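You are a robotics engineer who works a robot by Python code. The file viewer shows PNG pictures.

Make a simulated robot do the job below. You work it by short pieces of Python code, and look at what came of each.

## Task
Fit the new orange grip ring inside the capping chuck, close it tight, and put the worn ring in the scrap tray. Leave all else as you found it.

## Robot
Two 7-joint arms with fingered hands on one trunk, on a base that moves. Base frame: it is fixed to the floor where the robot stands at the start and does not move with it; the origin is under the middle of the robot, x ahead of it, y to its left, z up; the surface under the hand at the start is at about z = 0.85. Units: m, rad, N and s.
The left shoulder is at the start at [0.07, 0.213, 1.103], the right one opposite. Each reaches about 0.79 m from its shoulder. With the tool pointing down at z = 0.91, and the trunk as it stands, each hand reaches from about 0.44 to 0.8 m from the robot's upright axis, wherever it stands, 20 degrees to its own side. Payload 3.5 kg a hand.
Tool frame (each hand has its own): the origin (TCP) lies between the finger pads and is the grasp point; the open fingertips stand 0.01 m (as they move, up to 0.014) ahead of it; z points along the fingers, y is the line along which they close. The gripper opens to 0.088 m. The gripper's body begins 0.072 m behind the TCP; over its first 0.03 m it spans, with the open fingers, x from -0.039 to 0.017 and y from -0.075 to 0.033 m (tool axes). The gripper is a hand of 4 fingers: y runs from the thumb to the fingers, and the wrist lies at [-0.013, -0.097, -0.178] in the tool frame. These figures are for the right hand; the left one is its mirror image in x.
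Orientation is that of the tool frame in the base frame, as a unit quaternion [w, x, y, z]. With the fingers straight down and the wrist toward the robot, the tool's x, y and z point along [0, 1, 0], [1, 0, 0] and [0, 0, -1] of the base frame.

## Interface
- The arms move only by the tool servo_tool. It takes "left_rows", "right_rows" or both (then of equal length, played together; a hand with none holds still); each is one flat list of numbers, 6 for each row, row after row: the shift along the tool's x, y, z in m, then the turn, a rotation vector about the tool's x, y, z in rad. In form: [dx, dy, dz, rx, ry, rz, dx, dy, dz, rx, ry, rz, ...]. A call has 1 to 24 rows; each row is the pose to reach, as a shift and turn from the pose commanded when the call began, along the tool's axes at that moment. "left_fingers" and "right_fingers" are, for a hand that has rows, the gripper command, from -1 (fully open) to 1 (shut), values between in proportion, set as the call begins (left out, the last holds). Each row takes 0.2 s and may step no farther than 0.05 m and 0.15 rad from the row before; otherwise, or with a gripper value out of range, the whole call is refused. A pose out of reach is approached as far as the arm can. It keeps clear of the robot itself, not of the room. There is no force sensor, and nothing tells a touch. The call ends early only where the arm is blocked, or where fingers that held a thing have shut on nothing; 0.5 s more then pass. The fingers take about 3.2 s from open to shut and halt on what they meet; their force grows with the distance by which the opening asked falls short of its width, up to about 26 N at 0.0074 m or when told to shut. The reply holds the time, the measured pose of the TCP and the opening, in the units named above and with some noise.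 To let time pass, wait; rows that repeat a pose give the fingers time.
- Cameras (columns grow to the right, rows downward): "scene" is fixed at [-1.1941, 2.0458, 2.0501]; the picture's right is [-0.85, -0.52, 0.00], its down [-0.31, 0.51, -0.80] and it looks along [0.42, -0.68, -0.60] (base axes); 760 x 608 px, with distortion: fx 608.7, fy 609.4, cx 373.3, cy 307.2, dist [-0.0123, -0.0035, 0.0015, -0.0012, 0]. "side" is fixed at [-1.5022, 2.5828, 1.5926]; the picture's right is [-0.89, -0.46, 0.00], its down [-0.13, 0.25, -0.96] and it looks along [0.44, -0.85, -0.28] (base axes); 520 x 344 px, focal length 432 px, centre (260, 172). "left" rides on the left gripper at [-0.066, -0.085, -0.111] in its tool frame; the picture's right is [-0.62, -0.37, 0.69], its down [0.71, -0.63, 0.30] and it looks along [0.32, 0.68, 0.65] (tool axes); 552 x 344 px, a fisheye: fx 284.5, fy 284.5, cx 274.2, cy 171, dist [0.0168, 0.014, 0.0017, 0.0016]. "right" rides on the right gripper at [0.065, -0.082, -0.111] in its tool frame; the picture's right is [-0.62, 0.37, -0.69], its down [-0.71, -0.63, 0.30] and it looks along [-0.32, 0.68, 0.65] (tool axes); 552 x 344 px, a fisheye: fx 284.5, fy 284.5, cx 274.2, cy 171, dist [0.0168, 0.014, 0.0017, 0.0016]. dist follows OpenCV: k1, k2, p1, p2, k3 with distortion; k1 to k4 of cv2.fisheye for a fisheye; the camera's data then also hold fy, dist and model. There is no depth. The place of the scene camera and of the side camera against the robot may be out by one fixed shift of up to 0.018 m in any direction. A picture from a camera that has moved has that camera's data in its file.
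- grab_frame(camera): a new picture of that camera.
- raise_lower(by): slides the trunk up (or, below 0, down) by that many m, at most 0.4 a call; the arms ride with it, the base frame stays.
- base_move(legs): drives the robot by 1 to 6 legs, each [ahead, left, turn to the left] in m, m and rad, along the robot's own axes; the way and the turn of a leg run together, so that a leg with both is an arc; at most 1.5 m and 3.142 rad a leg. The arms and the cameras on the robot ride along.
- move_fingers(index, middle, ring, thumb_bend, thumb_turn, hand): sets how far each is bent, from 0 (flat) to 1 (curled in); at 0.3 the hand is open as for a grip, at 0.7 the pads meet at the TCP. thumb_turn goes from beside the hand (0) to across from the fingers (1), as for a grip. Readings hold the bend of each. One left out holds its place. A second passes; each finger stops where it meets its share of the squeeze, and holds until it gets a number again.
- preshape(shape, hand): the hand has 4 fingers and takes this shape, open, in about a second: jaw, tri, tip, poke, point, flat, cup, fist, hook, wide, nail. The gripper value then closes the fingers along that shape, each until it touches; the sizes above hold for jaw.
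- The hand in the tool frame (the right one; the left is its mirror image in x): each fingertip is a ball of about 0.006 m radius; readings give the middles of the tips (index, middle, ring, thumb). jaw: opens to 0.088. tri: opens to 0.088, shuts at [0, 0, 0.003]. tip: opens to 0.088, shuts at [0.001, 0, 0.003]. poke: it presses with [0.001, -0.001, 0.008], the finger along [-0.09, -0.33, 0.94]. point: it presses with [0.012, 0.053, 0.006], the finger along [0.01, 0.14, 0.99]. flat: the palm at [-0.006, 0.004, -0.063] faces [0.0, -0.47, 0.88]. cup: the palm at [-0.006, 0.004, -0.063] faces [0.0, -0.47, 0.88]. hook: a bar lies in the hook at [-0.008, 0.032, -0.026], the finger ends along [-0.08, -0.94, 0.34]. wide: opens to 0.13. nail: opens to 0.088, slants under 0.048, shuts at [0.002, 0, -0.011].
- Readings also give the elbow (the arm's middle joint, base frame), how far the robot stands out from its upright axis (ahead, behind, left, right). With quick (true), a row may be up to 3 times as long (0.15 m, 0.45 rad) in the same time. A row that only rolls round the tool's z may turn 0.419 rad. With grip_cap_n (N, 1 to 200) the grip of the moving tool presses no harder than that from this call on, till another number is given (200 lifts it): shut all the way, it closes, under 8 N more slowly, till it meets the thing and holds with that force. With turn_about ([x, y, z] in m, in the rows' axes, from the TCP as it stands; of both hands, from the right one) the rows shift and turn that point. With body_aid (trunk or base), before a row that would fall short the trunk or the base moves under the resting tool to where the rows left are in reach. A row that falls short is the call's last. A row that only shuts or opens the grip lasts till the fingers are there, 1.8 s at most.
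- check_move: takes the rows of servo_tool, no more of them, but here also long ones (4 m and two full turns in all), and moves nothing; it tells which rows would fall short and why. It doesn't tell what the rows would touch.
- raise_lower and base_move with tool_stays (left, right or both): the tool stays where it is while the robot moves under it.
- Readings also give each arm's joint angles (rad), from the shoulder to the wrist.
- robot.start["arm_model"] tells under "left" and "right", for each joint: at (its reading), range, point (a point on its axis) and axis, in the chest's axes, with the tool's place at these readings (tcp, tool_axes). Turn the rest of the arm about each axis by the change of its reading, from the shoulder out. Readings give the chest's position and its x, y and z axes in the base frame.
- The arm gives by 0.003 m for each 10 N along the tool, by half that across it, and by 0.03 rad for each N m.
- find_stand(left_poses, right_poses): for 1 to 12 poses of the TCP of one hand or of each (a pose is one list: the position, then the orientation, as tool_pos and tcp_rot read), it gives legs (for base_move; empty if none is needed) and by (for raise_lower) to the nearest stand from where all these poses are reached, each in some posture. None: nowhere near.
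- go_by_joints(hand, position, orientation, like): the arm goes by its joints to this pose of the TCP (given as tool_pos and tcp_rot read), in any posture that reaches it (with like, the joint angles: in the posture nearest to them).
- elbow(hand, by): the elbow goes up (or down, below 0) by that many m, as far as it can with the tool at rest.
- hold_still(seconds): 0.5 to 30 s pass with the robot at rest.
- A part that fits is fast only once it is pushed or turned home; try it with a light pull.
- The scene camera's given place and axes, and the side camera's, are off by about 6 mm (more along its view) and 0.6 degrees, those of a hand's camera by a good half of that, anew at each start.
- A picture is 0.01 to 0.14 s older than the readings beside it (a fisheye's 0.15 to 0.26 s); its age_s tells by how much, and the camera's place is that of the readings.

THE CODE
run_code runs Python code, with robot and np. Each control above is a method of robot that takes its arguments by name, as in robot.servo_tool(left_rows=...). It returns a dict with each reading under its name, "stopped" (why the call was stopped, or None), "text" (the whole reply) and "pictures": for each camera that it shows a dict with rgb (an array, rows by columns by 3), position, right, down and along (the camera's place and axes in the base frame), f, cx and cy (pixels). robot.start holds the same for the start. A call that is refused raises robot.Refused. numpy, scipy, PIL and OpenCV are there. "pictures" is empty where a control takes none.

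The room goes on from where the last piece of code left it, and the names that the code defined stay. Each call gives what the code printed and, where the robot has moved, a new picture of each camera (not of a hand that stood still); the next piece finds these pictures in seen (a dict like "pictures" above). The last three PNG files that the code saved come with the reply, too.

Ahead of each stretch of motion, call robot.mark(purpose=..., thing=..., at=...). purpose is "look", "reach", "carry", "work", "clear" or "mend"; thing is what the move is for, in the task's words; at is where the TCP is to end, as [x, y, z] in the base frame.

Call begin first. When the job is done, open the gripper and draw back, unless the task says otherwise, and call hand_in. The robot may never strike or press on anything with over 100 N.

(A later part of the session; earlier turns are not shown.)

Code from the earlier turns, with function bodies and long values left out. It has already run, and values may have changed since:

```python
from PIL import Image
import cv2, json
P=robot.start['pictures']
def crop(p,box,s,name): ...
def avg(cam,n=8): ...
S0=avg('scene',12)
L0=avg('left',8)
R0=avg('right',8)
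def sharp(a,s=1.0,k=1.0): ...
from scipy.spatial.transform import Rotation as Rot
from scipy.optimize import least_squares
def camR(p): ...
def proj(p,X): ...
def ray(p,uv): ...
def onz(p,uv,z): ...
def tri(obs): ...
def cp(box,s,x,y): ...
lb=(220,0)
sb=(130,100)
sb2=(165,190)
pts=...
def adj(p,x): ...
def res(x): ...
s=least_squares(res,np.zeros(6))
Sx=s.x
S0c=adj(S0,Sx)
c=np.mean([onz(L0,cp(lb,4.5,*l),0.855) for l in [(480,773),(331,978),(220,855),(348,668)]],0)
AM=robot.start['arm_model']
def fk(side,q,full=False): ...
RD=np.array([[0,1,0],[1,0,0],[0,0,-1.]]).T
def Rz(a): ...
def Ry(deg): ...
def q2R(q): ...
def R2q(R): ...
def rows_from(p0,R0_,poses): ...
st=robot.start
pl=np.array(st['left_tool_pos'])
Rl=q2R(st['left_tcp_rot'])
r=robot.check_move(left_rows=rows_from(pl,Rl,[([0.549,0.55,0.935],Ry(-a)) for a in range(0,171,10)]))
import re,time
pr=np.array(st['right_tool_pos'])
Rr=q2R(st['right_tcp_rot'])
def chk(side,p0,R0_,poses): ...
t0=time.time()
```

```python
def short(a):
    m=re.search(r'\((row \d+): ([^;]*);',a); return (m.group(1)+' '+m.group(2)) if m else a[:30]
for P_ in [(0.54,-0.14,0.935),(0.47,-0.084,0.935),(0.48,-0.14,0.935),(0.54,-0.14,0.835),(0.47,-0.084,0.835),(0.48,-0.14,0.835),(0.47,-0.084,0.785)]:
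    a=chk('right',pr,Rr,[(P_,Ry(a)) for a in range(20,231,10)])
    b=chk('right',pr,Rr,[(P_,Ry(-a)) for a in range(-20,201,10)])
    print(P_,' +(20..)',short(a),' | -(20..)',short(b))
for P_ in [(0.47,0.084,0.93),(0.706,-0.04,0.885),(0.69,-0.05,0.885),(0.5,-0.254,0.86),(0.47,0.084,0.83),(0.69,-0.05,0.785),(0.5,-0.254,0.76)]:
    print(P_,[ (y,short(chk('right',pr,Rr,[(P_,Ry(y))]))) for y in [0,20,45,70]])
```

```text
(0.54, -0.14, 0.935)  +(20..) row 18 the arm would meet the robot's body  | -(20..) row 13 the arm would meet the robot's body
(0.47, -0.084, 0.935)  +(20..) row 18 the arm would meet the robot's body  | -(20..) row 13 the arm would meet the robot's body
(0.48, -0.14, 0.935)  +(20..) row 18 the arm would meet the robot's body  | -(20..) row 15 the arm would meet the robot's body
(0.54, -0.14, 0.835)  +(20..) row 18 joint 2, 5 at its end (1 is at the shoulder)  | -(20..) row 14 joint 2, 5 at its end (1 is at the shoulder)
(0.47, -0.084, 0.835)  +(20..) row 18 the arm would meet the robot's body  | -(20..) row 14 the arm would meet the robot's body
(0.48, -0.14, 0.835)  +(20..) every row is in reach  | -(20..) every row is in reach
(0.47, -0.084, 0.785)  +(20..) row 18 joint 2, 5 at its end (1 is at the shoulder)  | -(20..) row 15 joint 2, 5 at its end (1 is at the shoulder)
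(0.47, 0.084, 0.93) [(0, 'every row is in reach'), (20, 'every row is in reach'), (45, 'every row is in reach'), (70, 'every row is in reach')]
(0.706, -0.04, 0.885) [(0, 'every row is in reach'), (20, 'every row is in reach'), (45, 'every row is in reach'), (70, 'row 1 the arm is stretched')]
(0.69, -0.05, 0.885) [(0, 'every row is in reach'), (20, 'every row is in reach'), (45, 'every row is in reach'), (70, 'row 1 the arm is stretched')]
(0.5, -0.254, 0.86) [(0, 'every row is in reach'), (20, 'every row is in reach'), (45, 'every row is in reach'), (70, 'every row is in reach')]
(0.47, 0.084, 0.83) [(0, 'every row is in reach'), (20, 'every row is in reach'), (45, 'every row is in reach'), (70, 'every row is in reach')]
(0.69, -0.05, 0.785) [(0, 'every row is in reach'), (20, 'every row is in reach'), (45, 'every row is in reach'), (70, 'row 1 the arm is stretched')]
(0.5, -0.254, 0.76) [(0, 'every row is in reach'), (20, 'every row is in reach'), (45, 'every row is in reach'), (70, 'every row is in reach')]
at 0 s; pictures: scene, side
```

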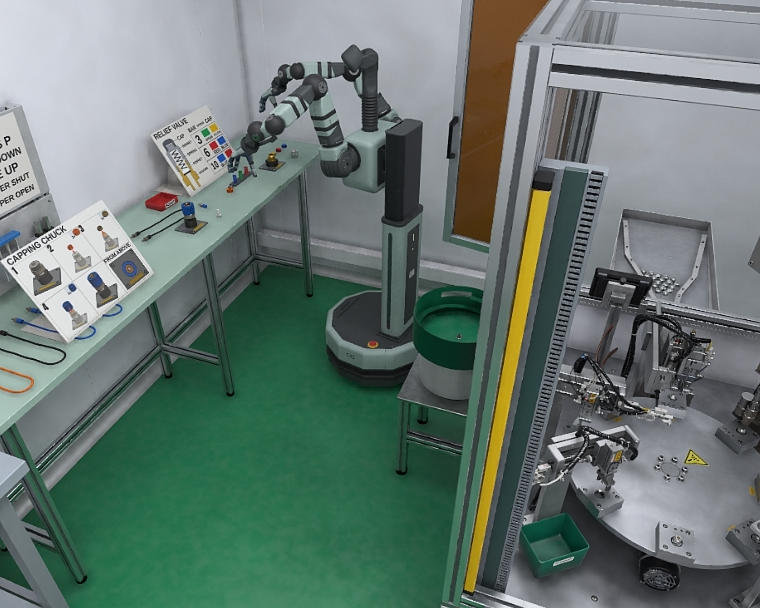

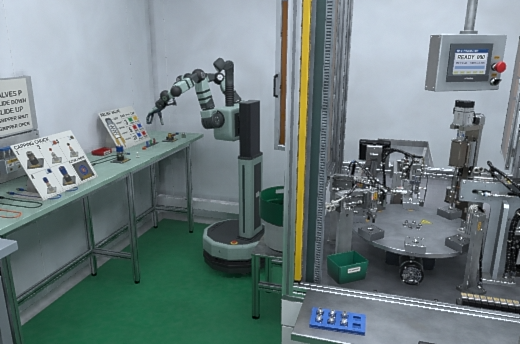

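```python
th=0.18; Dv=np.array([0.104,0.380,0]); al=Rz(-th/2)@Dv/np.sinc(th/2/np.pi)
robot.mark(purpose='reach',thing='capping chuck',at=[0.549,0.551,0.935])
r=robot.base_move(legs=[[float(al[0]),float(al[1]),th]]); print(r['text']); last=r
```

```text
t: 3.3
left_tool_pos: [0.3235, 0.901, 1.1037]
left_tcp_rot: [0.0, 0.637, 0.771, -0.001]
left_opening: 0.0874
left_shape: jaw
left_bend: [0.3, 0.3, 0.3, 0.3, 0.97]
left_fingertips: [[-0.0054, 0.0497, 0.0016], [0.0097, 0.0503, 0.0026], [0.0226, 0.0503, 0.0002], [-0.0001, -0.0494, 0.0016]]
left_joint angles: [2.955, 0.021, -1.389, 2.014, -1.044, -0.576, -0.553]
left_elbow: [0.1786, 0.6542, 1.3892]
right_tool_pos: [0.6518, 0.4968, 1.1553]
right_tcp_rot: [0.0, 0.637, 0.771, -0.002]
right_opening: 0.0877
right_shape: jaw
right_bend: [0.3, 0.3, 0.3, 0.3, 0.97]
right_fingertips: [[0.0044, 0.0487, 0.0017], [-0.0089, 0.0498, 0.0028], [-0.0224, 0.0497, -0.0003], [0.0003, -0.0498, 0.0017]]
right_joint angles: [2.627, -0.129, 0.794, 1.203, 0.901, -0.66, -0.173]
right_elbow: [0.3576, 0.2765, 1.3462]
trunk travel left (down, up): [-0.666, 0.174]
robot x, y, heading: [0.101, 0.3887, 0.193]
stands out: [0.626, 0.265, 0.527, 0.271]
chest position: [0.1027, 0.3875, 1.1018]
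chest axes: [[0.9819, 0.1892, -0.0023], [-0.1892, 0.9819, -0.0013], [0.002, 0.0017, 1.0]]
at 3 s; pictures: scene, right, left, side
```

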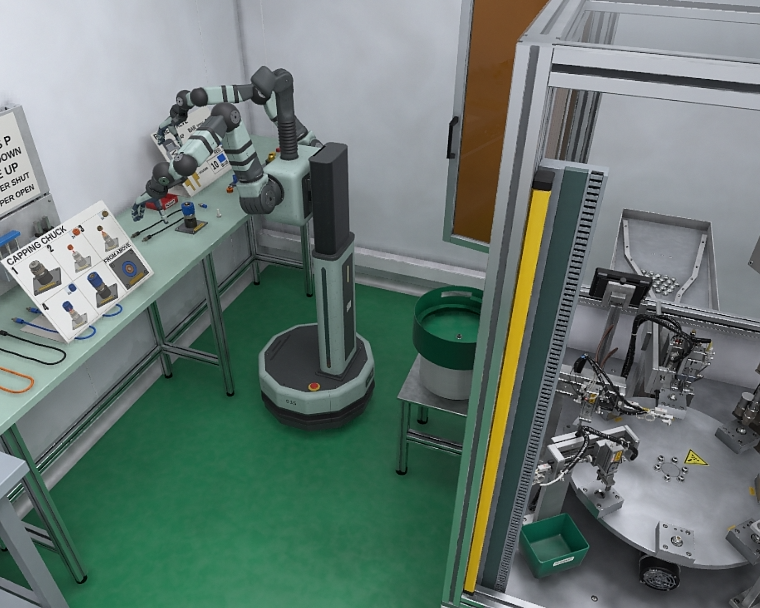

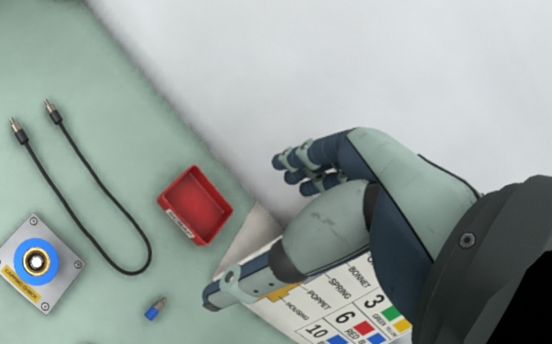

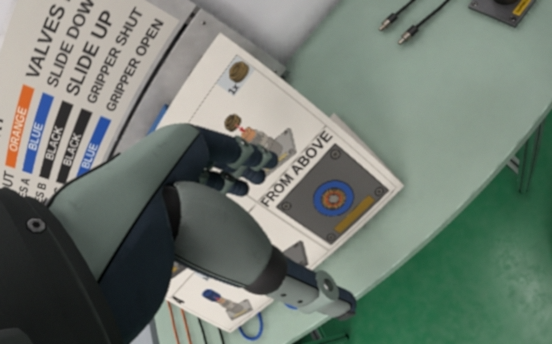

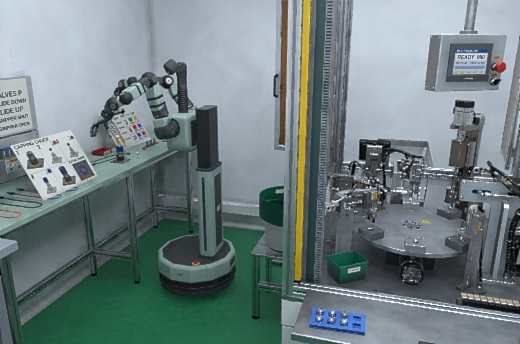

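```python
R1=avg('right',10); L1=avg('left',10); S1=avg('scene',8); st1=last
def ortho(p,c,z,half,N=1000,name=None,grid=0.01,ang=0):
    # top view, image up = +x, image left = +y
    u=(np.arange(N)+0.5)/N*2*half-half
    X=c[0]-u[:,None]+0*u[None,:]; Y=c[1]-u[None,:]+0*u[:,None]
    uv=proj(p,np.stack([X.ravel(),Y.ravel(),np.full(N*N,z)],1)).astype(np.float32).reshape(N,N,2)
    im=cv2.remap(p['rgb'],uv[...,0],uv[...,1],cv2.INTER_CUBIC)
    if grid:
        k=int(half/grid)
        for i in range(-k,k+1):
            for j in range(-k,k+1):
                cv2.circle(im,(int(N/2+i*grid/half*N/2),int(N/2+j*grid/half*N/2)),4 if i==j==0 else 2,(255,0,0),-1)
    if name: Image.fromarray(im).save(name)
    return im
def view(p,X,half,N=900,up=(0,0,1),name=None):
    # virtual pinhole view centred on X; returns a camera dict
    d=np.array(X,float)-p['position']; dist=np.linalg.norm(d); d/=dist
    rt=np.cross(d,up); rt/=np.linalg.norm(rt); dn=np.cross(d,rt); f=N/2/(half/dist)
    u=(np.arange(N)-N/2)/f
    D=d[None,None]+u[None,:,None]*rt+u[:,None,None]*dn
    uv=proj(p,p['position']+D.reshape(-1,3)).astype(np.float32).reshape(N,N,2)
    im=cv2.remap(p['rgb'],uv[...,0],uv[...,1],cv2.INTER_CUBIC)
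    if name: Image.fromarray(im).save(name)
    return dict(rgb=im,position=p['position'],right=rt,down=dn,along=d,f=f,cx=N/2,cy=N/2)
ortho(R1,(0.549,0.551),0.952,0.05,name='a.png')
view(L1,onz(L1,(275,140),0.95),0.16,1100,name='b.png')
crop(R1,(0,205,110,325),9,'c.png')
```

```text
at 3 s; pictures: a.png, b.png, c.png
```

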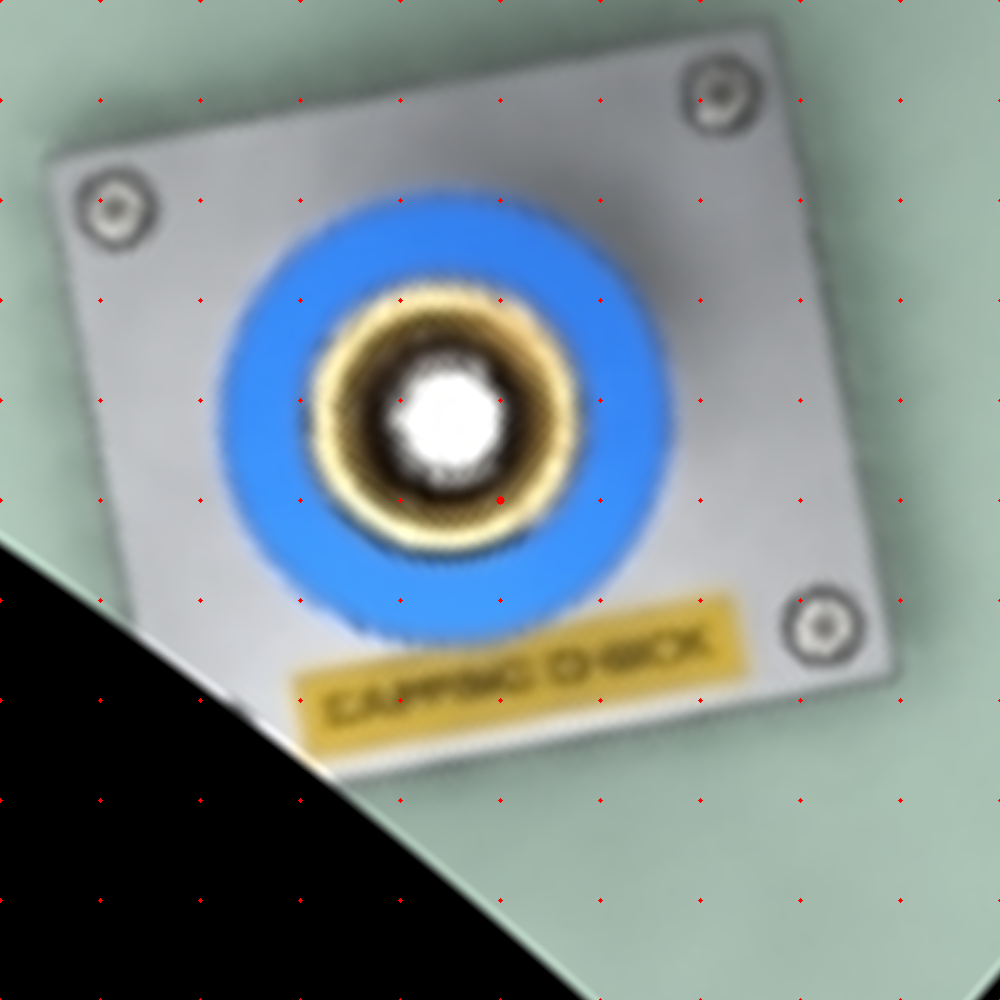

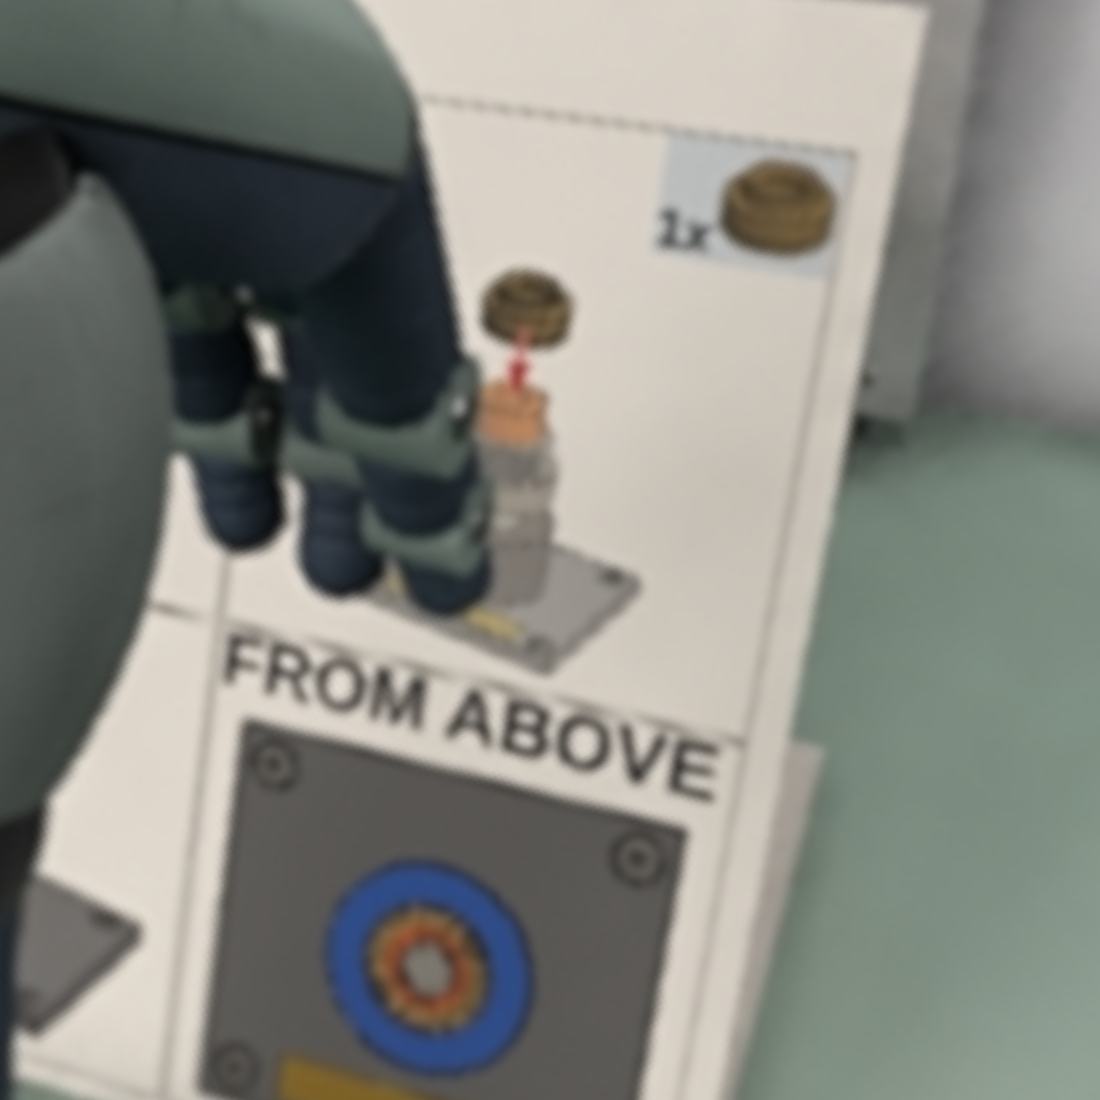

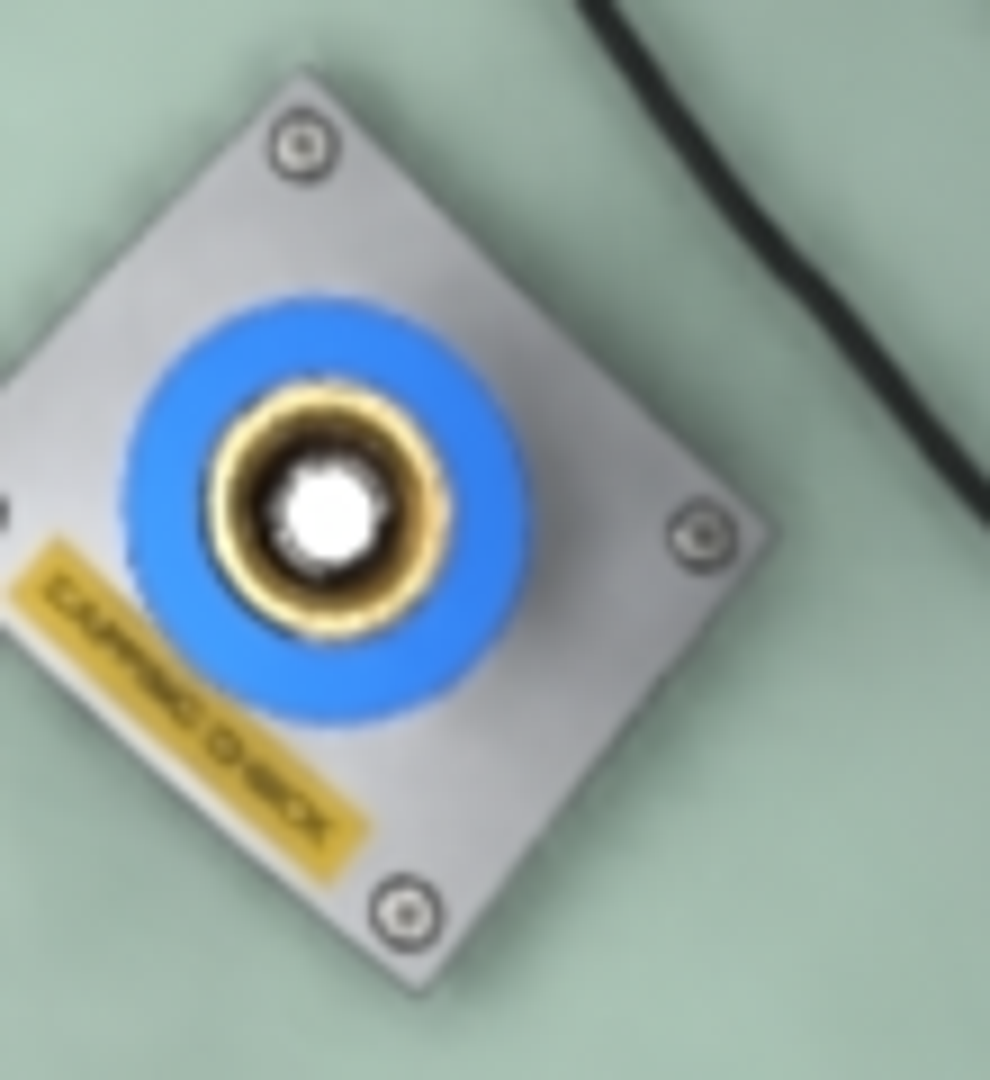

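```python
from scipy.spatial.transform import Slerp
from scipy.interpolate import PchipInterpolator
HD=np.degrees(0.190); BASE=np.array([0.1005,0.386,0])
def W(x,y,z): return BASE+Rz(np.radians(HD))@np.array([x,y,z])
def Loc(p): return Rz(-np.radians(HD))@(np.array(p)-BASE)
def yaw_of(R): return np.degrees(np.arctan2(R[1,1],R[0,1]))
cmd={s:np.r_[last[s+'_tool_pos'],yaw_of(q2R(last[s+'_tcp_rot']))] for s in ['left','right']}
print(cmd,Loc([0.556,0.555,0.935]),Loc([0.641,0.224,0.86]),Loc([0.81,0.475,0.88]))
def path(a,wps,n=None,v=0.035,w=7.5,ease=True):
    K=np.array([a]+[np.array(x,float) for x in wps])
    seg=np.maximum(np.linalg.norm(np.diff(K[:,:3],axis=0),axis=1)/v,np.abs(np.diff(K[:,3]))/w)+1e-6
    s=np.r_[0,np.cumsum(seg)]
    f=PchipInterpolator(s,K,axis=0)
    if n is None: n=max(1,int(np.ceil(s[-1]+(1.2 if ease else -1e-3))))
    wt=np.ones(n)
    if ease and n>=3: wt[0]=0.5; wt[-1]=0.4
    u=np.cumsum(wt)/wt.sum()*s[-1]
    return f(u)
def mk(side,P_):
    c=cmd[side]; out=[]
    for x in P_:
        out+=list(Ry(c[3]).T@(x[:3]-c[:3]))+[0,0,-np.radians(x[3]-c[3])]
    return [float(x) for x in out]
def check(**kw):
    r=robot.check_move(**{s+'_rows':mk(s,P_) for s,P_ in kw.items()})
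    return [l for l in r['text'].split('\n') if 'fingertips' not in l]
def rep(r,s):
    R=q2R(r[s+'_tcp_rot'])
    print(s,'t',r['t'],'pos',np.array(r[s+'_tool_pos']),'err mm',np.round((np.array(r[s+'_tool_pos'])-cmd[s][:3])*1e3,1),'rot err(world) deg',np.round(np.degrees(Rot.from_matrix(R@Ry(cmd[s][3]).T).as_rotvec()),2),'yaw',round(cmd[s][3],1),'open',r[s+'_opening'],'stopped',r['stopped'])
def play(left=None,right=None,quiet=False,**kw):
    global last
    for s,P_ in (('left',left),('right',right)):
        if P_ is not None: kw[s+'_rows']=mk(s,P_)
    r=robot.servo_tool(**kw); last=r
    for s,P_ in (('left',left),('right',right)):
        if P_ is not None:
            cmd[s]=np.array(P_[-1],float)
            if not quiet or r['stopped']: rep(r,s)
    if r['stopped']: print(r['text']); raise RuntimeError('stopped')
    return r
def mount(p,r,s):
    R=q2R(r[s+'_tcp_rot']); return R.T@(p['position']-np.array(r[s+'_tool_pos'])), camR(p)@R
MT={'left':mount(L1,last,'left'),'right':mount(R1,last,'right')}; print(MT['left'][0],MT['right'][0],mount(L0,st,'left')[0],mount(R0,st,'right')[0])
def vcam(s,x):
    p=dict(L1 if s=='left' else R1); R=Ry(x[3]); p['position']=np.array(x[:3])+R@MT[s][0]
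    p['right'],p['down'],p['along']=MT[s][1]@R.T; return p
C=np.array([0.556,0.555])
for x,y,z,a in [(0.5,-0.18,1.02,60),(0.48,-0.17,1.02,65),(0.48,-0.17,1.02,75),(0.48,-0.19,1.02,80)]:
    print((x,y,z,a),proj(vcam('right',np.r_[W(x,y,z),a+HD]),[[*C,0.97],[*C,0.86],[0.641,0.224,0.86]]).round().tolist())
def tips(p,r,s,name,sc=4):
    R=q2R(r[s+'_tcp_rot']); T=np.array(r[s+'_tool_pos'])+np.array(r[s+'_fingertips'])@R.T
    im=cv2.resize(p['rgb'],None,fx=sc,fy=sc,interpolation=cv2.INTER_CUBIC)
    for X,uv in zip(T,proj(p,T)):
        cv2.circle(im,tuple(int(x) for x in (uv+0.5)*sc),int(sc*284.5*0.006/np.linalg.norm(X-p['position'])),(255,0,0),1)
    Image.fromarray(im[110*sc:,170*sc:390*sc]).save(name)
tips(L1,last,'left','a.png'); tips(R1,last,'right','b.png')
```

```text
{'left': array([ 0.3235,  0.901 ,  1.1037, 10.8729]), 'right': array([ 0.6518,  0.4968,  1.1553, 10.8728])} [0.4792 0.0799 0.935 ] [ 0.5002 -0.2612  0.86  ] [ 0.7135 -0.0466  0.88  ]
[-0.065  -0.0852 -0.1107] [ 0.0637 -0.0819 -0.1095] [-0.0678 -0.0859 -0.112 ] [ 0.0633 -0.0839 -0.111 ]
(0.5, -0.18, 1.02, 60) [[227.0, -5.0], [179.0, 50.0], [146.0, 333.0]]
(0.48, -0.17, 1.02, 65) [[254.0, 20.0], [203.0, 69.0], [157.0, 345.0]]
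(0.48, -0.17, 1.02, 75) [[280.0, 43.0], [227.0, 86.0], [141.0, 346.0]]
(0.48, -0.19, 1.02, 80) [[295.0, 49.0], [242.0, 89.0], [141.0, 325.0]]
at 3 s; pictures: a.png, b.png
```

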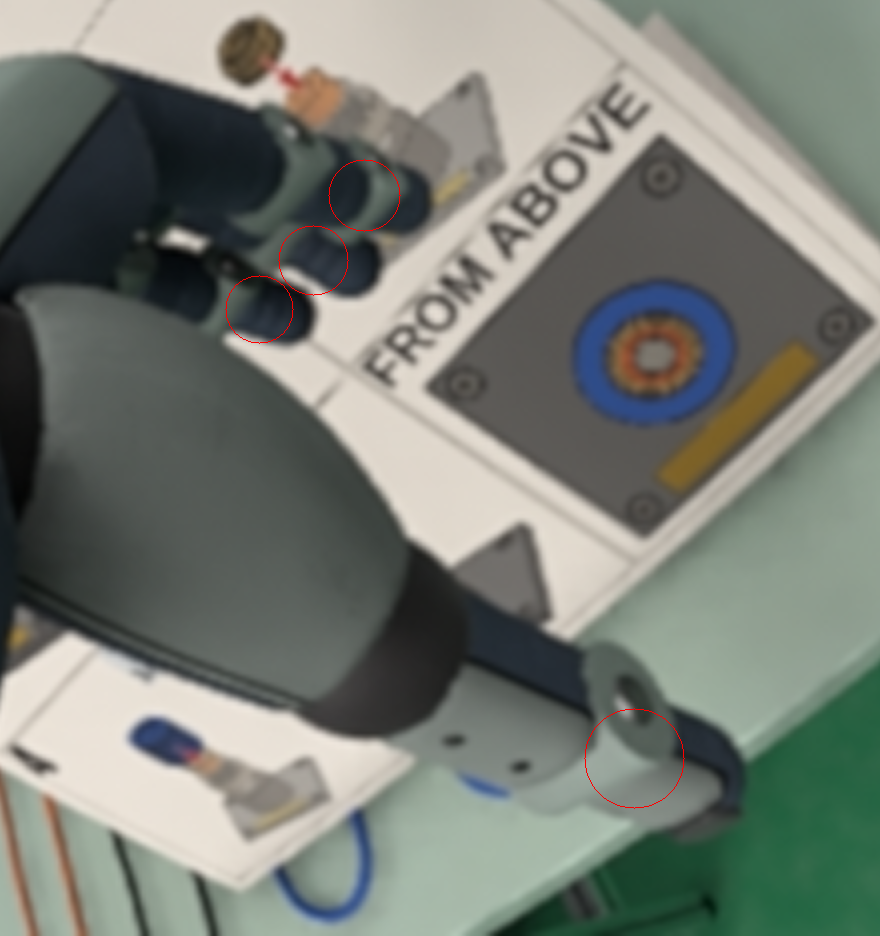

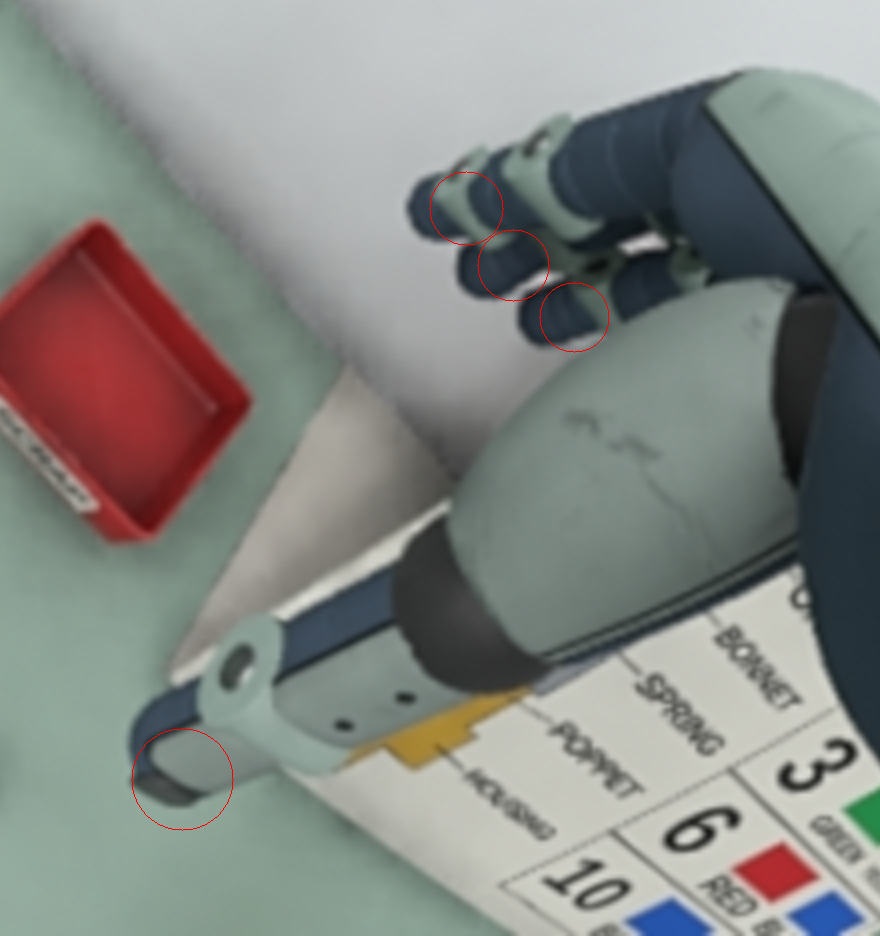

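```python
for s in ['left','right']:
    for i in range(3):
        r=robot.grab_frame(camera=s); p=r['pictures'][s]; print(s,p['position'],p['along'],p['right'],list(r.keys()))
    print(seen[s]['position'],last[s+'_tool_pos'])
print(L0['position'],P['left']['position'],R0['position'],P['right']['position'])
PARK_R=np.r_[W(0.48,-0.19,1.02),78+HD]
pr_=path(cmd['right'],[PARK_R],n=12)
pl_=path(cmd['left'],[[0.51,0.62,1.03,-55+HD]],n=12)
pl2=path(pl_[-1],[[*C,0.985,-140+HD]],n=4)
pl3=np.array([[*C,0.938,a+HD] for a in [-140,-100,-60,-20,20,60,80]])
A=np.vstack([pl_,pl2,pl3]); B=np.vstack([pr_]+[pr_[-1:]]*11)
print(check(left=A,right=B))
```

```text
left [0.2522 0.8213 1.2146] [ 0.6093  0.4466 -0.6552] [-0.2462 -0.679  -0.6916] ['stopped', 'text', 'taken', 'pictures']
left [0.2522 0.8213 1.2146] [ 0.6093  0.4466 -0.6552] [-0.2462 -0.679  -0.6916] ['stopped', 'text', 'taken', 'pictures']
left [0.2522 0.8213 1.2146] [ 0.6093  0.4466 -0.6552] [-0.2462 -0.679  -0.6916] ['stopped', 'text', 'taken', 'pictures']
[0.2522 0.8213 1.2146] [0.3235, 0.901, 1.1037]
right [0.5596 0.5442 1.2649] [ 0.7318 -0.1913 -0.6541] [ 0.4803 -0.5363  0.6941] ['stopped', 'text', 'taken', 'pictures']
right [0.5596 0.5442 1.2649] [ 0.7318 -0.1913 -0.6541] [ 0.4803 -0.5363  0.6941] ['stopped', 'text', 'taken', 'pictures']
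right [0.5596 0.5442 1.2649] [ 0.7318 -0.1913 -0.6541] [ 0.4803 -0.5363  0.6941] ['stopped', 'text', 'taken', 'pictures']
[0.5596 0.5442 1.2649] [0.6518, 0.4968, 1.1553]
[0.2303 0.3979 1.2157] [0.2303 0.3979 1.2157] [0.4793 0.0684 1.266 ] [0.4793 0.0684 1.266 ]
['every row is in reach']
at 3 s; pictures: scene, side
```

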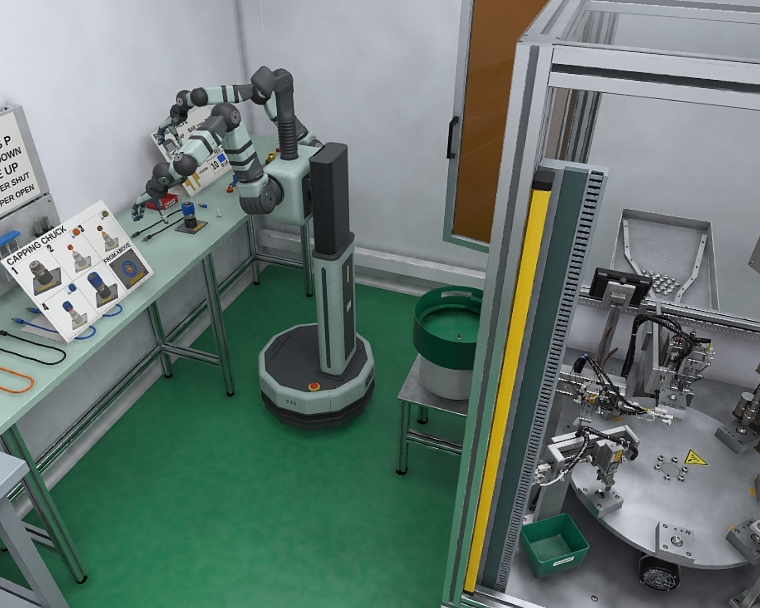

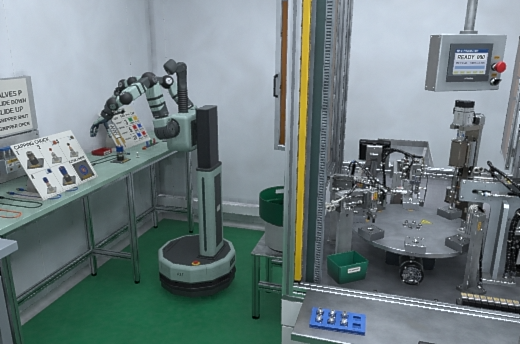

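```python
MP={'left':np.array([-0.066,-0.085,-0.111]),'right':np.array([0.065,-0.082,-0.111])}
MT={s:(MP[s],MT[s][1]) for s in MT}
def toolpose(p,s):
    R=camR(p).T@MT[s][1]; return p['position']-R@MP[s],R
for s,p in (('left',L1),('right',R1)):
    cmd[s][:3]=toolpose(p,s)[0]; print(cmd[s])
mid=[0.515,0.615,1.025,-75+HD]
print(proj(vcam('left',mid),[[*C,0.952],[*C,0.855]]))
pl_=path(cmd['left'],[mid]); pr_=path(cmd['right'],[PARK_R],n=len(pl_)); print(len(pl_),check(left=pl_,right=pr_))
robot.mark(purpose='reach',thing='blue cap of the capping chuck',at=[0.556,0.555,0.938])
r=play(left=pl_,right=pr_); print(r['text'])
L2=avg('left',8); R2=avg('right',8); st2=r
print(toolpose(L2,'left')[0],toolpose(R2,'right')[0],cmd)
```

```text
[ 0.3231  0.902   1.1034 10.8729]
[ 0.6521  0.4955  1.1538 10.8728]
[[299.0915 184.3769]
 [352.37   207.1864]]
12 ['every row is in reach']
left t 6.8 pos [0.5149 0.6148 1.0263] err mm [-0.1 -0.2  1.3] rot err(world) deg [0.09 0.14 0.13] yaw -64.1 open 0.0874 stopped None
right t 6.8 pos [0.607  0.289  1.0221] err mm [-0.7 -1.1  2.1] rot err(world) deg [0.23 0.11 0.08] yaw 88.9 open 0.0877 stopped None
t: 6.8
left_tool_pos: [0.5149, 0.6148, 1.0263]
left_tcp_rot: [-0.001, 0.974, 0.225, -0.001]
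left_opening: 0.0874
left_shape: jaw
left_bend: [0.3, 0.3, 0.3, 0.3, 0.97]
left_fingertips: [[-0.0054, 0.0497, 0.0016], [0.0097, 0.0503, 0.0026], [0.0226, 0.0503, 0.0002], [-0.0001, -0.0494, 0.0016]]
left_joint angles: [2.66, -0.131, -0.473, 1.855, -1.215, -0.511, -0.838]
left_elbow: [0.2886, 0.615, 1.3505]
right_tool_pos: [0.607, 0.289, 1.0221]
right_tcp_rot: [-0.001, 0.009, 1.0, 0.002]
right_opening: 0.0877
right_shape: jaw
right_bend: [0.3, 0.3, 0.3, 0.3, 0.97]
right_fingertips: [[0.0044, 0.0487, 0.0017], [-0.0089, 0.0498, 0.0028], [-0.0224, 0.0497, -0.0003], [0.0003, -0.0498, 0.0017]]
right_joint angles: [2.616, 0.698, 0.468, 1.772, 0.281, -0.843, -1.534]
right_elbow: [0.3793, 0.0413, 1.2931]
left joints allow a turn about the tool's z of: [1.047, -0.524]
right joints allow a turn about the tool's z of: [3.142, -2.443]
trunk travel left (down, up): [-0.666, 0.174]
robot x, y, heading: [0.101, 0.3887, 0.193]
stands out: [0.522, 0.265, 0.34, 0.471]
chest position: [0.1028, 0.3847, 1.1031]
chest axes: [[0.9819, 0.1892, -0.0029], [-0.1892, 0.9819, 0.0006], [0.0029, 0.0, 1.0]]
[0.5145 0.6141 1.0262] [0.608  0.2911 1.0222] {'left': array([  0.515 ,   0.615 ,   1.025 , -64.1138]), 'right': array([ 0.6077,  0.2901,  1.02  , 88.8862])}
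at 7 s; pictures: scene, right, left, side
```

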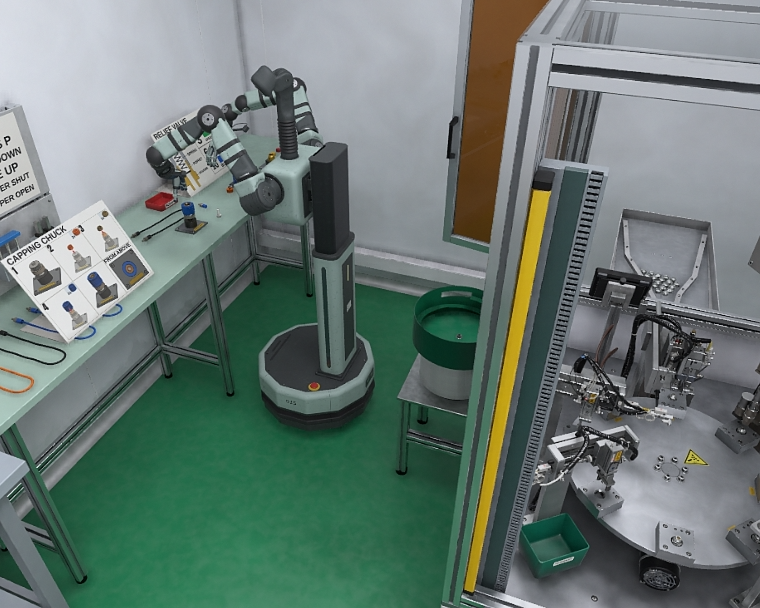

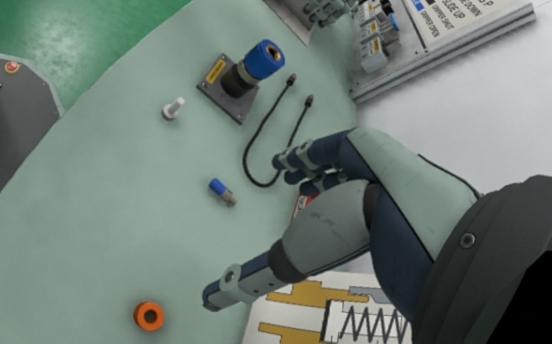

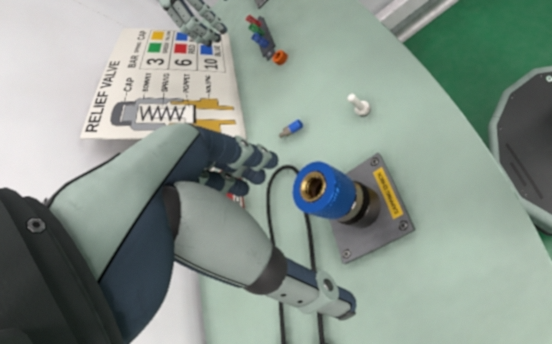

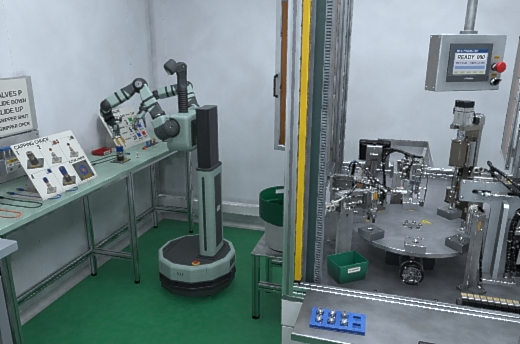

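```python
crop(L2,(285,145,425,270),8,'a.png')
crop(R2,(190,32,292,130),10,'b.png')
crop(R2,(125,295,175,340),16,'c.png')
pl2=path(cmd['left'],[[*C,0.985,-130+HD]],n=4)
pl3=np.array([[*C,0.938,a+HD] for a in range(-130,91,15)])
print(check(left=np.vstack([pl2,pl3])))
pl2=path(cmd['left'],[[*C,0.985,-170+HD]],n=12)
print(check(left=pl2))
```

```text
['every row is in reach']
['every row is in reach']
at 7 s; pictures: scene, side, a.png, b.png, c.png
```

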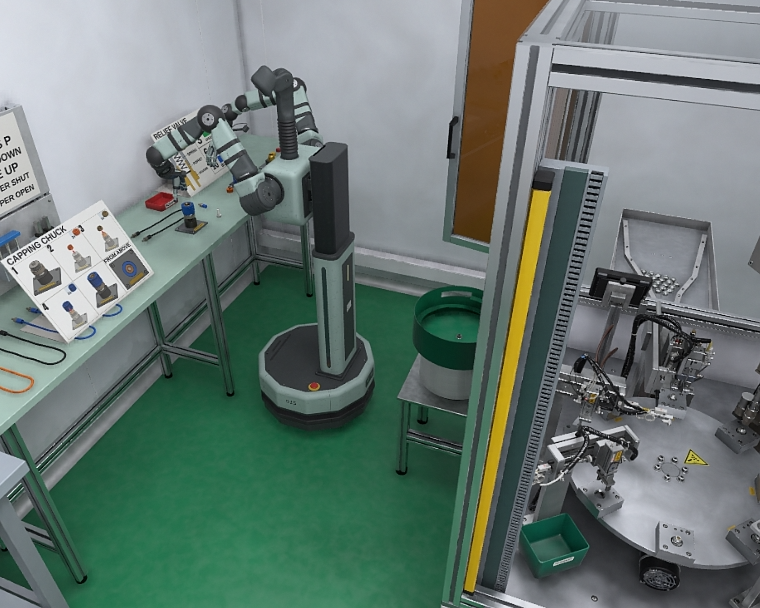

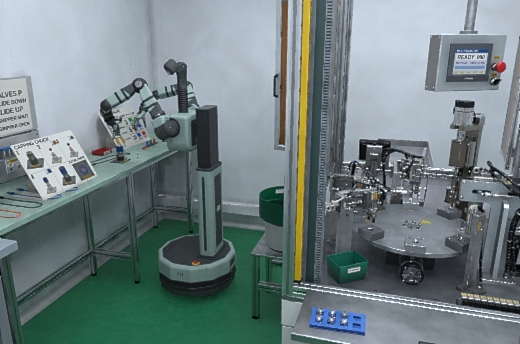

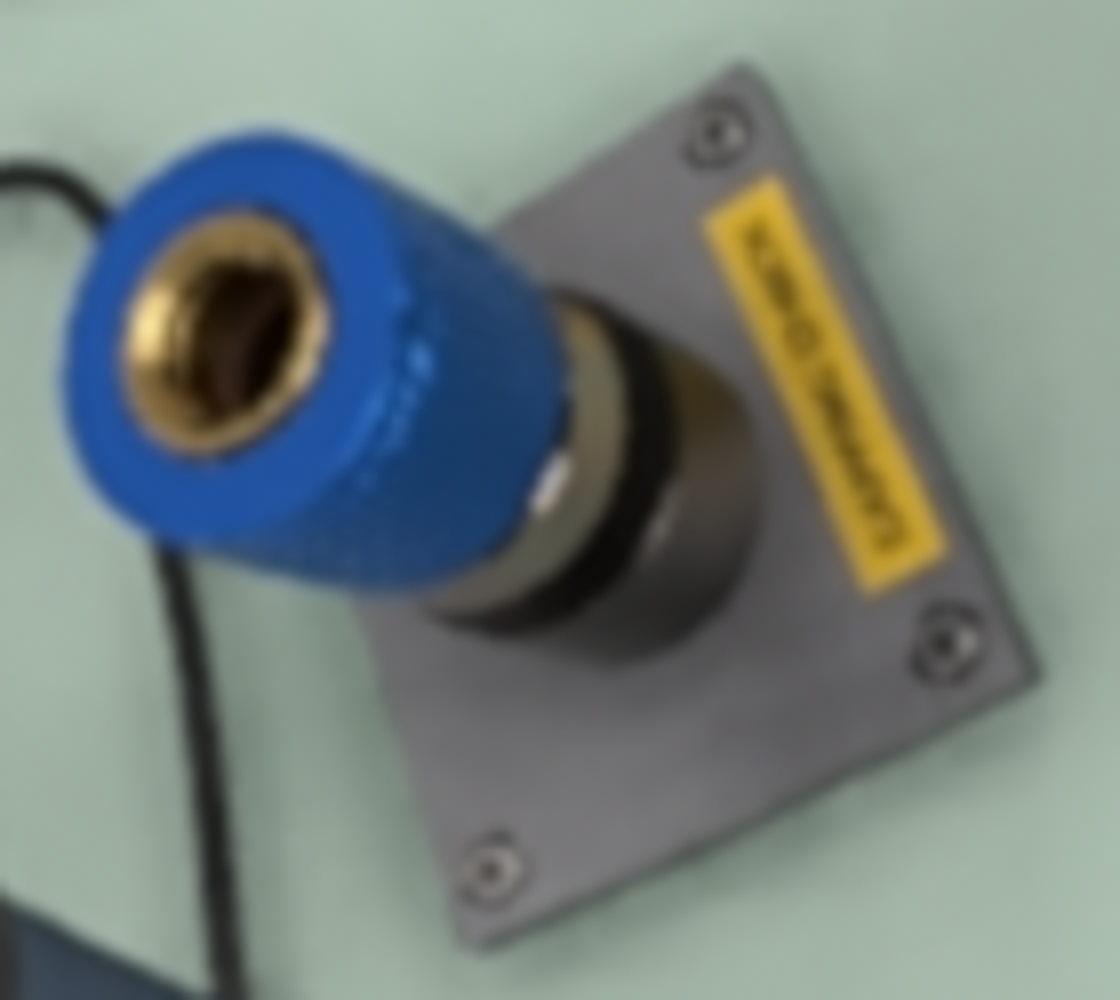

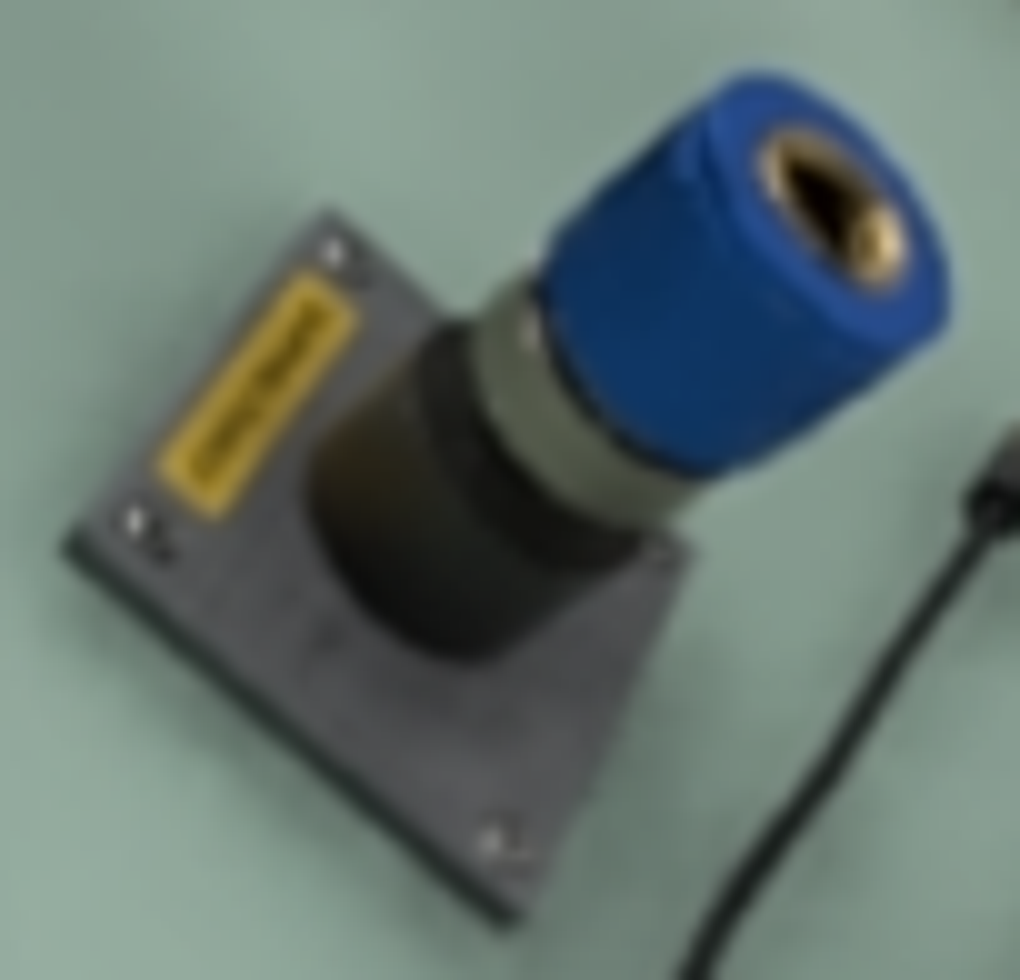

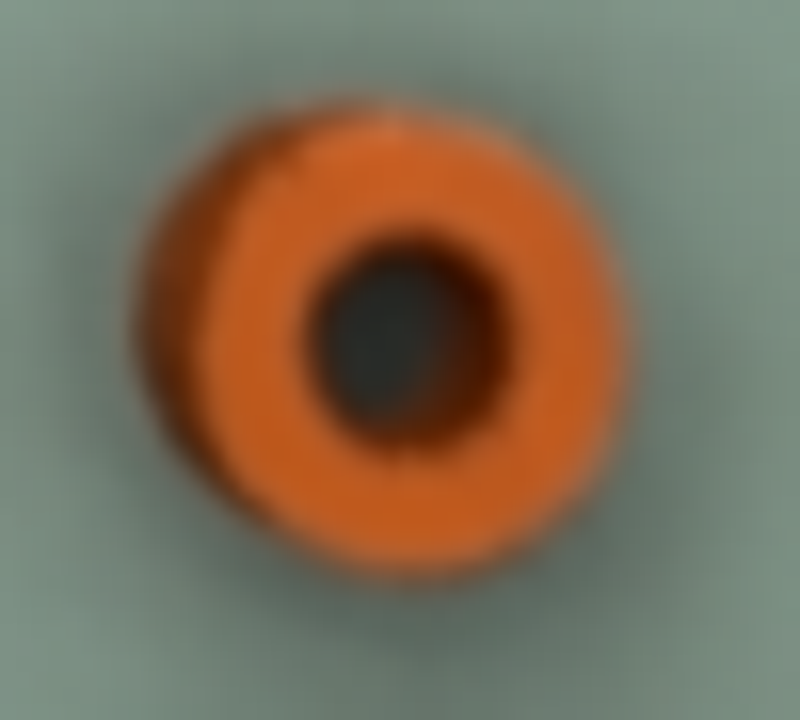

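```python
VW={}
def addv(name,p,side,box,s,pre=False,**pts):
    v=VW.setdefault(name,dict(p=p,side=side,obs={},pre=pre))
    for k,uv in pts.items(): v['obs'][k]=np.array(cp(box,s,*uv))
addv('L2',L2,'left',(285,145),8,sNR=(715,133),sNL=(945,643),sFL=(492,872),lab1=(775,173),lab2=(703,222),lab3=(870,598),lab4=(950,550),top=(226,335))
addv('R2',R2,'right',(190,32),10,lab1=(152,468),lab2=(213,522),lab3=(360,315),lab4=(308,267),sNR=(148,533),sNL=(345,258),sFR=(503,850),top=(833,206))
addv('R2',R2,'right',(125,295),16,ring=(412,343))
addv('R1',R1,'right',(0,205),9,sFL=(302,146),sFR=(703,536),sNR=(406,913),lab1=(328,890),lab2=(375,828),lab3=(56,533),lab4=(7,585),top=(326,511))
addv('L0',L0,'left',(235,130),10,pre=True,lab1=(825,492),lab2=(782,460),lab3=(580,745),lab4=(622,788))
addv('L0',L0,'left',lb,4.5,pre=True,ring=(735,94))
addv('R0',R0,'right',(20,80),10,pre=True,ring=(343,264))
CAL={'left':np.zeros(6),'right':np.zeros(6)}
def cal(p,s,x=None,e=None):
    x=CAL[s] if x is None else x
    Rt=camR(p).T@MT[s][1]
    q=dict(p); M=camR(p)@Rot.from_rotvec(Rt@x[:3]).as_matrix().T
    q['position']=p['position']+Rt@x[3:]
    if e is not None: M=M@Rot.from_rotvec(e[:3]).as_matrix().T; q['position']=q['position']+e[3:]
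    q['right'],q['down'],q['along']=M; return q
def BA(sp=0.0008,sr=0.0015,verbose=True):
    global PT,VC
    names=sorted({k for v in VW.values() for k in v['obs']})
    X0=np.array([tri([(v['p'],v['obs'][k]) for v in VW.values() if k in v['obs']])[0] for k in names])
    vs=list(VW); n=len(names)
    def cams(x):
        out={}
        for i,vn in enumerate(vs):
            v=VW[vn]; e=x[15+3*n+6*i:21+3*n+6*i].copy()
            if v['pre']: e+=np.array([0,0,x[14],x[12]-x[14]*v['p']['position'][1],x[13]+x[14]*v['p']['position'][0],0])
            out[vn]=cal(v['p'],v['side'],x[:6] if v['side']=='left' else x[6:12],e)
        return out
    def res(x):
        X=dict(zip(names,x[15:15+3*n].reshape(n,3))); out=[]
        for vn,q in cams(x).items():
            o=VW[vn]['obs']; out.append(((proj(q,[X[k] for k in o])-np.array(list(o.values())))/0.3).ravel())
        out+=[x[:3]/0.004,x[3:6]/0.0025,x[6:9]/0.004,x[9:12]/0.0025,x[12:15]/0.002]
        E=x[15+3*n:].reshape(-1,6); out+=[E[:,:3].ravel()/sr,E[:,3:].ravel()/sp]
        for g in ('lab','s'):
            z=np.array([X[k][2] for k in names if k.startswith(g)]); out.append((z-z.mean())/0.0001)
        return np.concatenate(out)
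    s=least_squares(res,np.r_[np.zeros(15),X0.ravel(),np.zeros(6*len(vs))],x_scale=0.001)
    sd=np.sqrt(np.diag(np.linalg.inv(s.jac.T@s.jac)))
    CAL['left']=s.x[:6]; CAL['right']=s.x[6:12]; PT=dict(zip(names,s.x[15:15+3*n].reshape(n,3))); VC=cams(s.x)
    if verbose:
        print('cost',2*s.cost,len(s.fun)-len(s.x)); print('cal',CAL,'\nsd',sd[:12],'pre',s.x[12:15])
        for i,k in enumerate(names): print(k,PT[k],sd[15+3*i:18+3*i])
        print(dict(zip(vs,np.round(s.x[15+3*n:].reshape(-1,6)*1e3,1).tolist())))
BA()
print(np.mean([PT[k] for k in ['sNR','sNL','sFL','sFR']],0))
```

```text
cost 57.576729914163366 40
cal {'left': array([ 0.005 ,  0.0017, -0.0028,  0.0037,  0.0034,  0.0034]), 'right': array([ 0.0018, -0.0006,  0.0039,  0.0026, -0.0053, -0.0034])} 
sd [0.0031 0.0029 0.0028 0.0014 0.0016 0.0019 0.0025 0.0028 0.0025 0.0013 0.0011 0.0019] pre [0.0006 0.0009 0.0012]
lab1 [0.5147 0.5211 0.8525] [0.0009 0.001  0.0023]
lab2 [0.5265 0.5236 0.8525] [0.0009 0.001  0.0023]
lab3 [0.5153 0.5832 0.8525] [0.001  0.0012 0.0023]
lab4 [0.5038 0.581  0.8525] [0.001  0.0012 0.0023]
ring [0.6401 0.2313 0.8608] [0.0014 0.001  0.0028]
sFL [0.5774 0.6055 0.852 ] [0.001  0.0012 0.0023]
sFR [0.5923 0.5247 0.8519] [0.0009 0.0011 0.0023]
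sNL [0.5066 0.592  0.852 ] [0.001  0.0012 0.0023]
sNR [0.5217 0.5115 0.852 ] [0.0009 0.001  0.0023]
top [0.5497 0.5587 0.9444] [0.0009 0.0011 0.0021]
{'L2': [0.4, -0.2, -0.2, 0.4, -0.2, 0.0], 'R2': [-0.0, 0.1, -0.8, 0.1, -0.2, -0.2], 'R1': [-0.3, 0.4, 0.3, -0.6, 0.3, 0.5], 'L0': [-0.2, 0.4, 0.6, -0.0, 0.1, -0.4], 'R0': [0.0, -0.2, -0.1, 0.1, 0.0, 0.1]}
[0.5495 0.5584 0.852 ]
at 7 s; pictures: none, as the robot has not moved
```

```python
C=np.array([0.5496,0.5586])
def circ(c,z,r,n=60):
    a=np.linspace(0,2*np.pi,n,endpoint=False); return np.stack([c[0]+r*np.cos(a),c[1]+r*np.sin(a),np.full(n,z)],1)
def over(p,X,half,circs,name=None,N=800,pts=(),gain=1.0,up=(0,0,1)):
    v=view(p,X,half,N,up=up); im=v['rgb'].copy()
    if gain!=1: im=(255*(im/255.)**(1/gain)).astype(np.uint8)
    cols=[(255,0,0),(255,255,0),(0,255,0),(255,0,255),(0,255,255),(255,255,255)]
    for i,(c,z,r) in enumerate(circs):
        for uv in proj(v,circ(c,z,r)): cv2.circle(im,(int(round(uv[0])),int(round(uv[1]))),1,cols[i%6],-1)
    for X_ in pts:
        uv=proj(v,X_)[0]; cv2.circle(im,(int(uv[0]),int(uv[1])),int(v['f']*0.006/np.linalg.norm(X_-p['position'])),(255,255,255),1)
    if name: Image.fromarray(im).save(name)
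    v['im']=im; return v
cs=[(C,0.9444,0.022),(C,0.906,0.0235),(C,0.891,0.0225),(C,0.852,0.024)]
a=over(VC['L2'],[*C,0.91],0.06,cs); b=over(VC['R2'],[*C,0.91],0.06,cs)
Image.fromarray(np.hstack([a['im'],b['im']])).save('a.png')
RG=PT['ring']; cs=[(RG,RG[2],0.014),(RG,RG[2]-0.016,0.014),(RG,RG[2],0.007)]
Image.fromarray(np.hstack([over(VC[k],RG,0.03,cs,N=500)['im'] for k in ['R2','L2','L0']])).save('b.png')
```

```text
at 7 s; pictures: a.png, b.png
```

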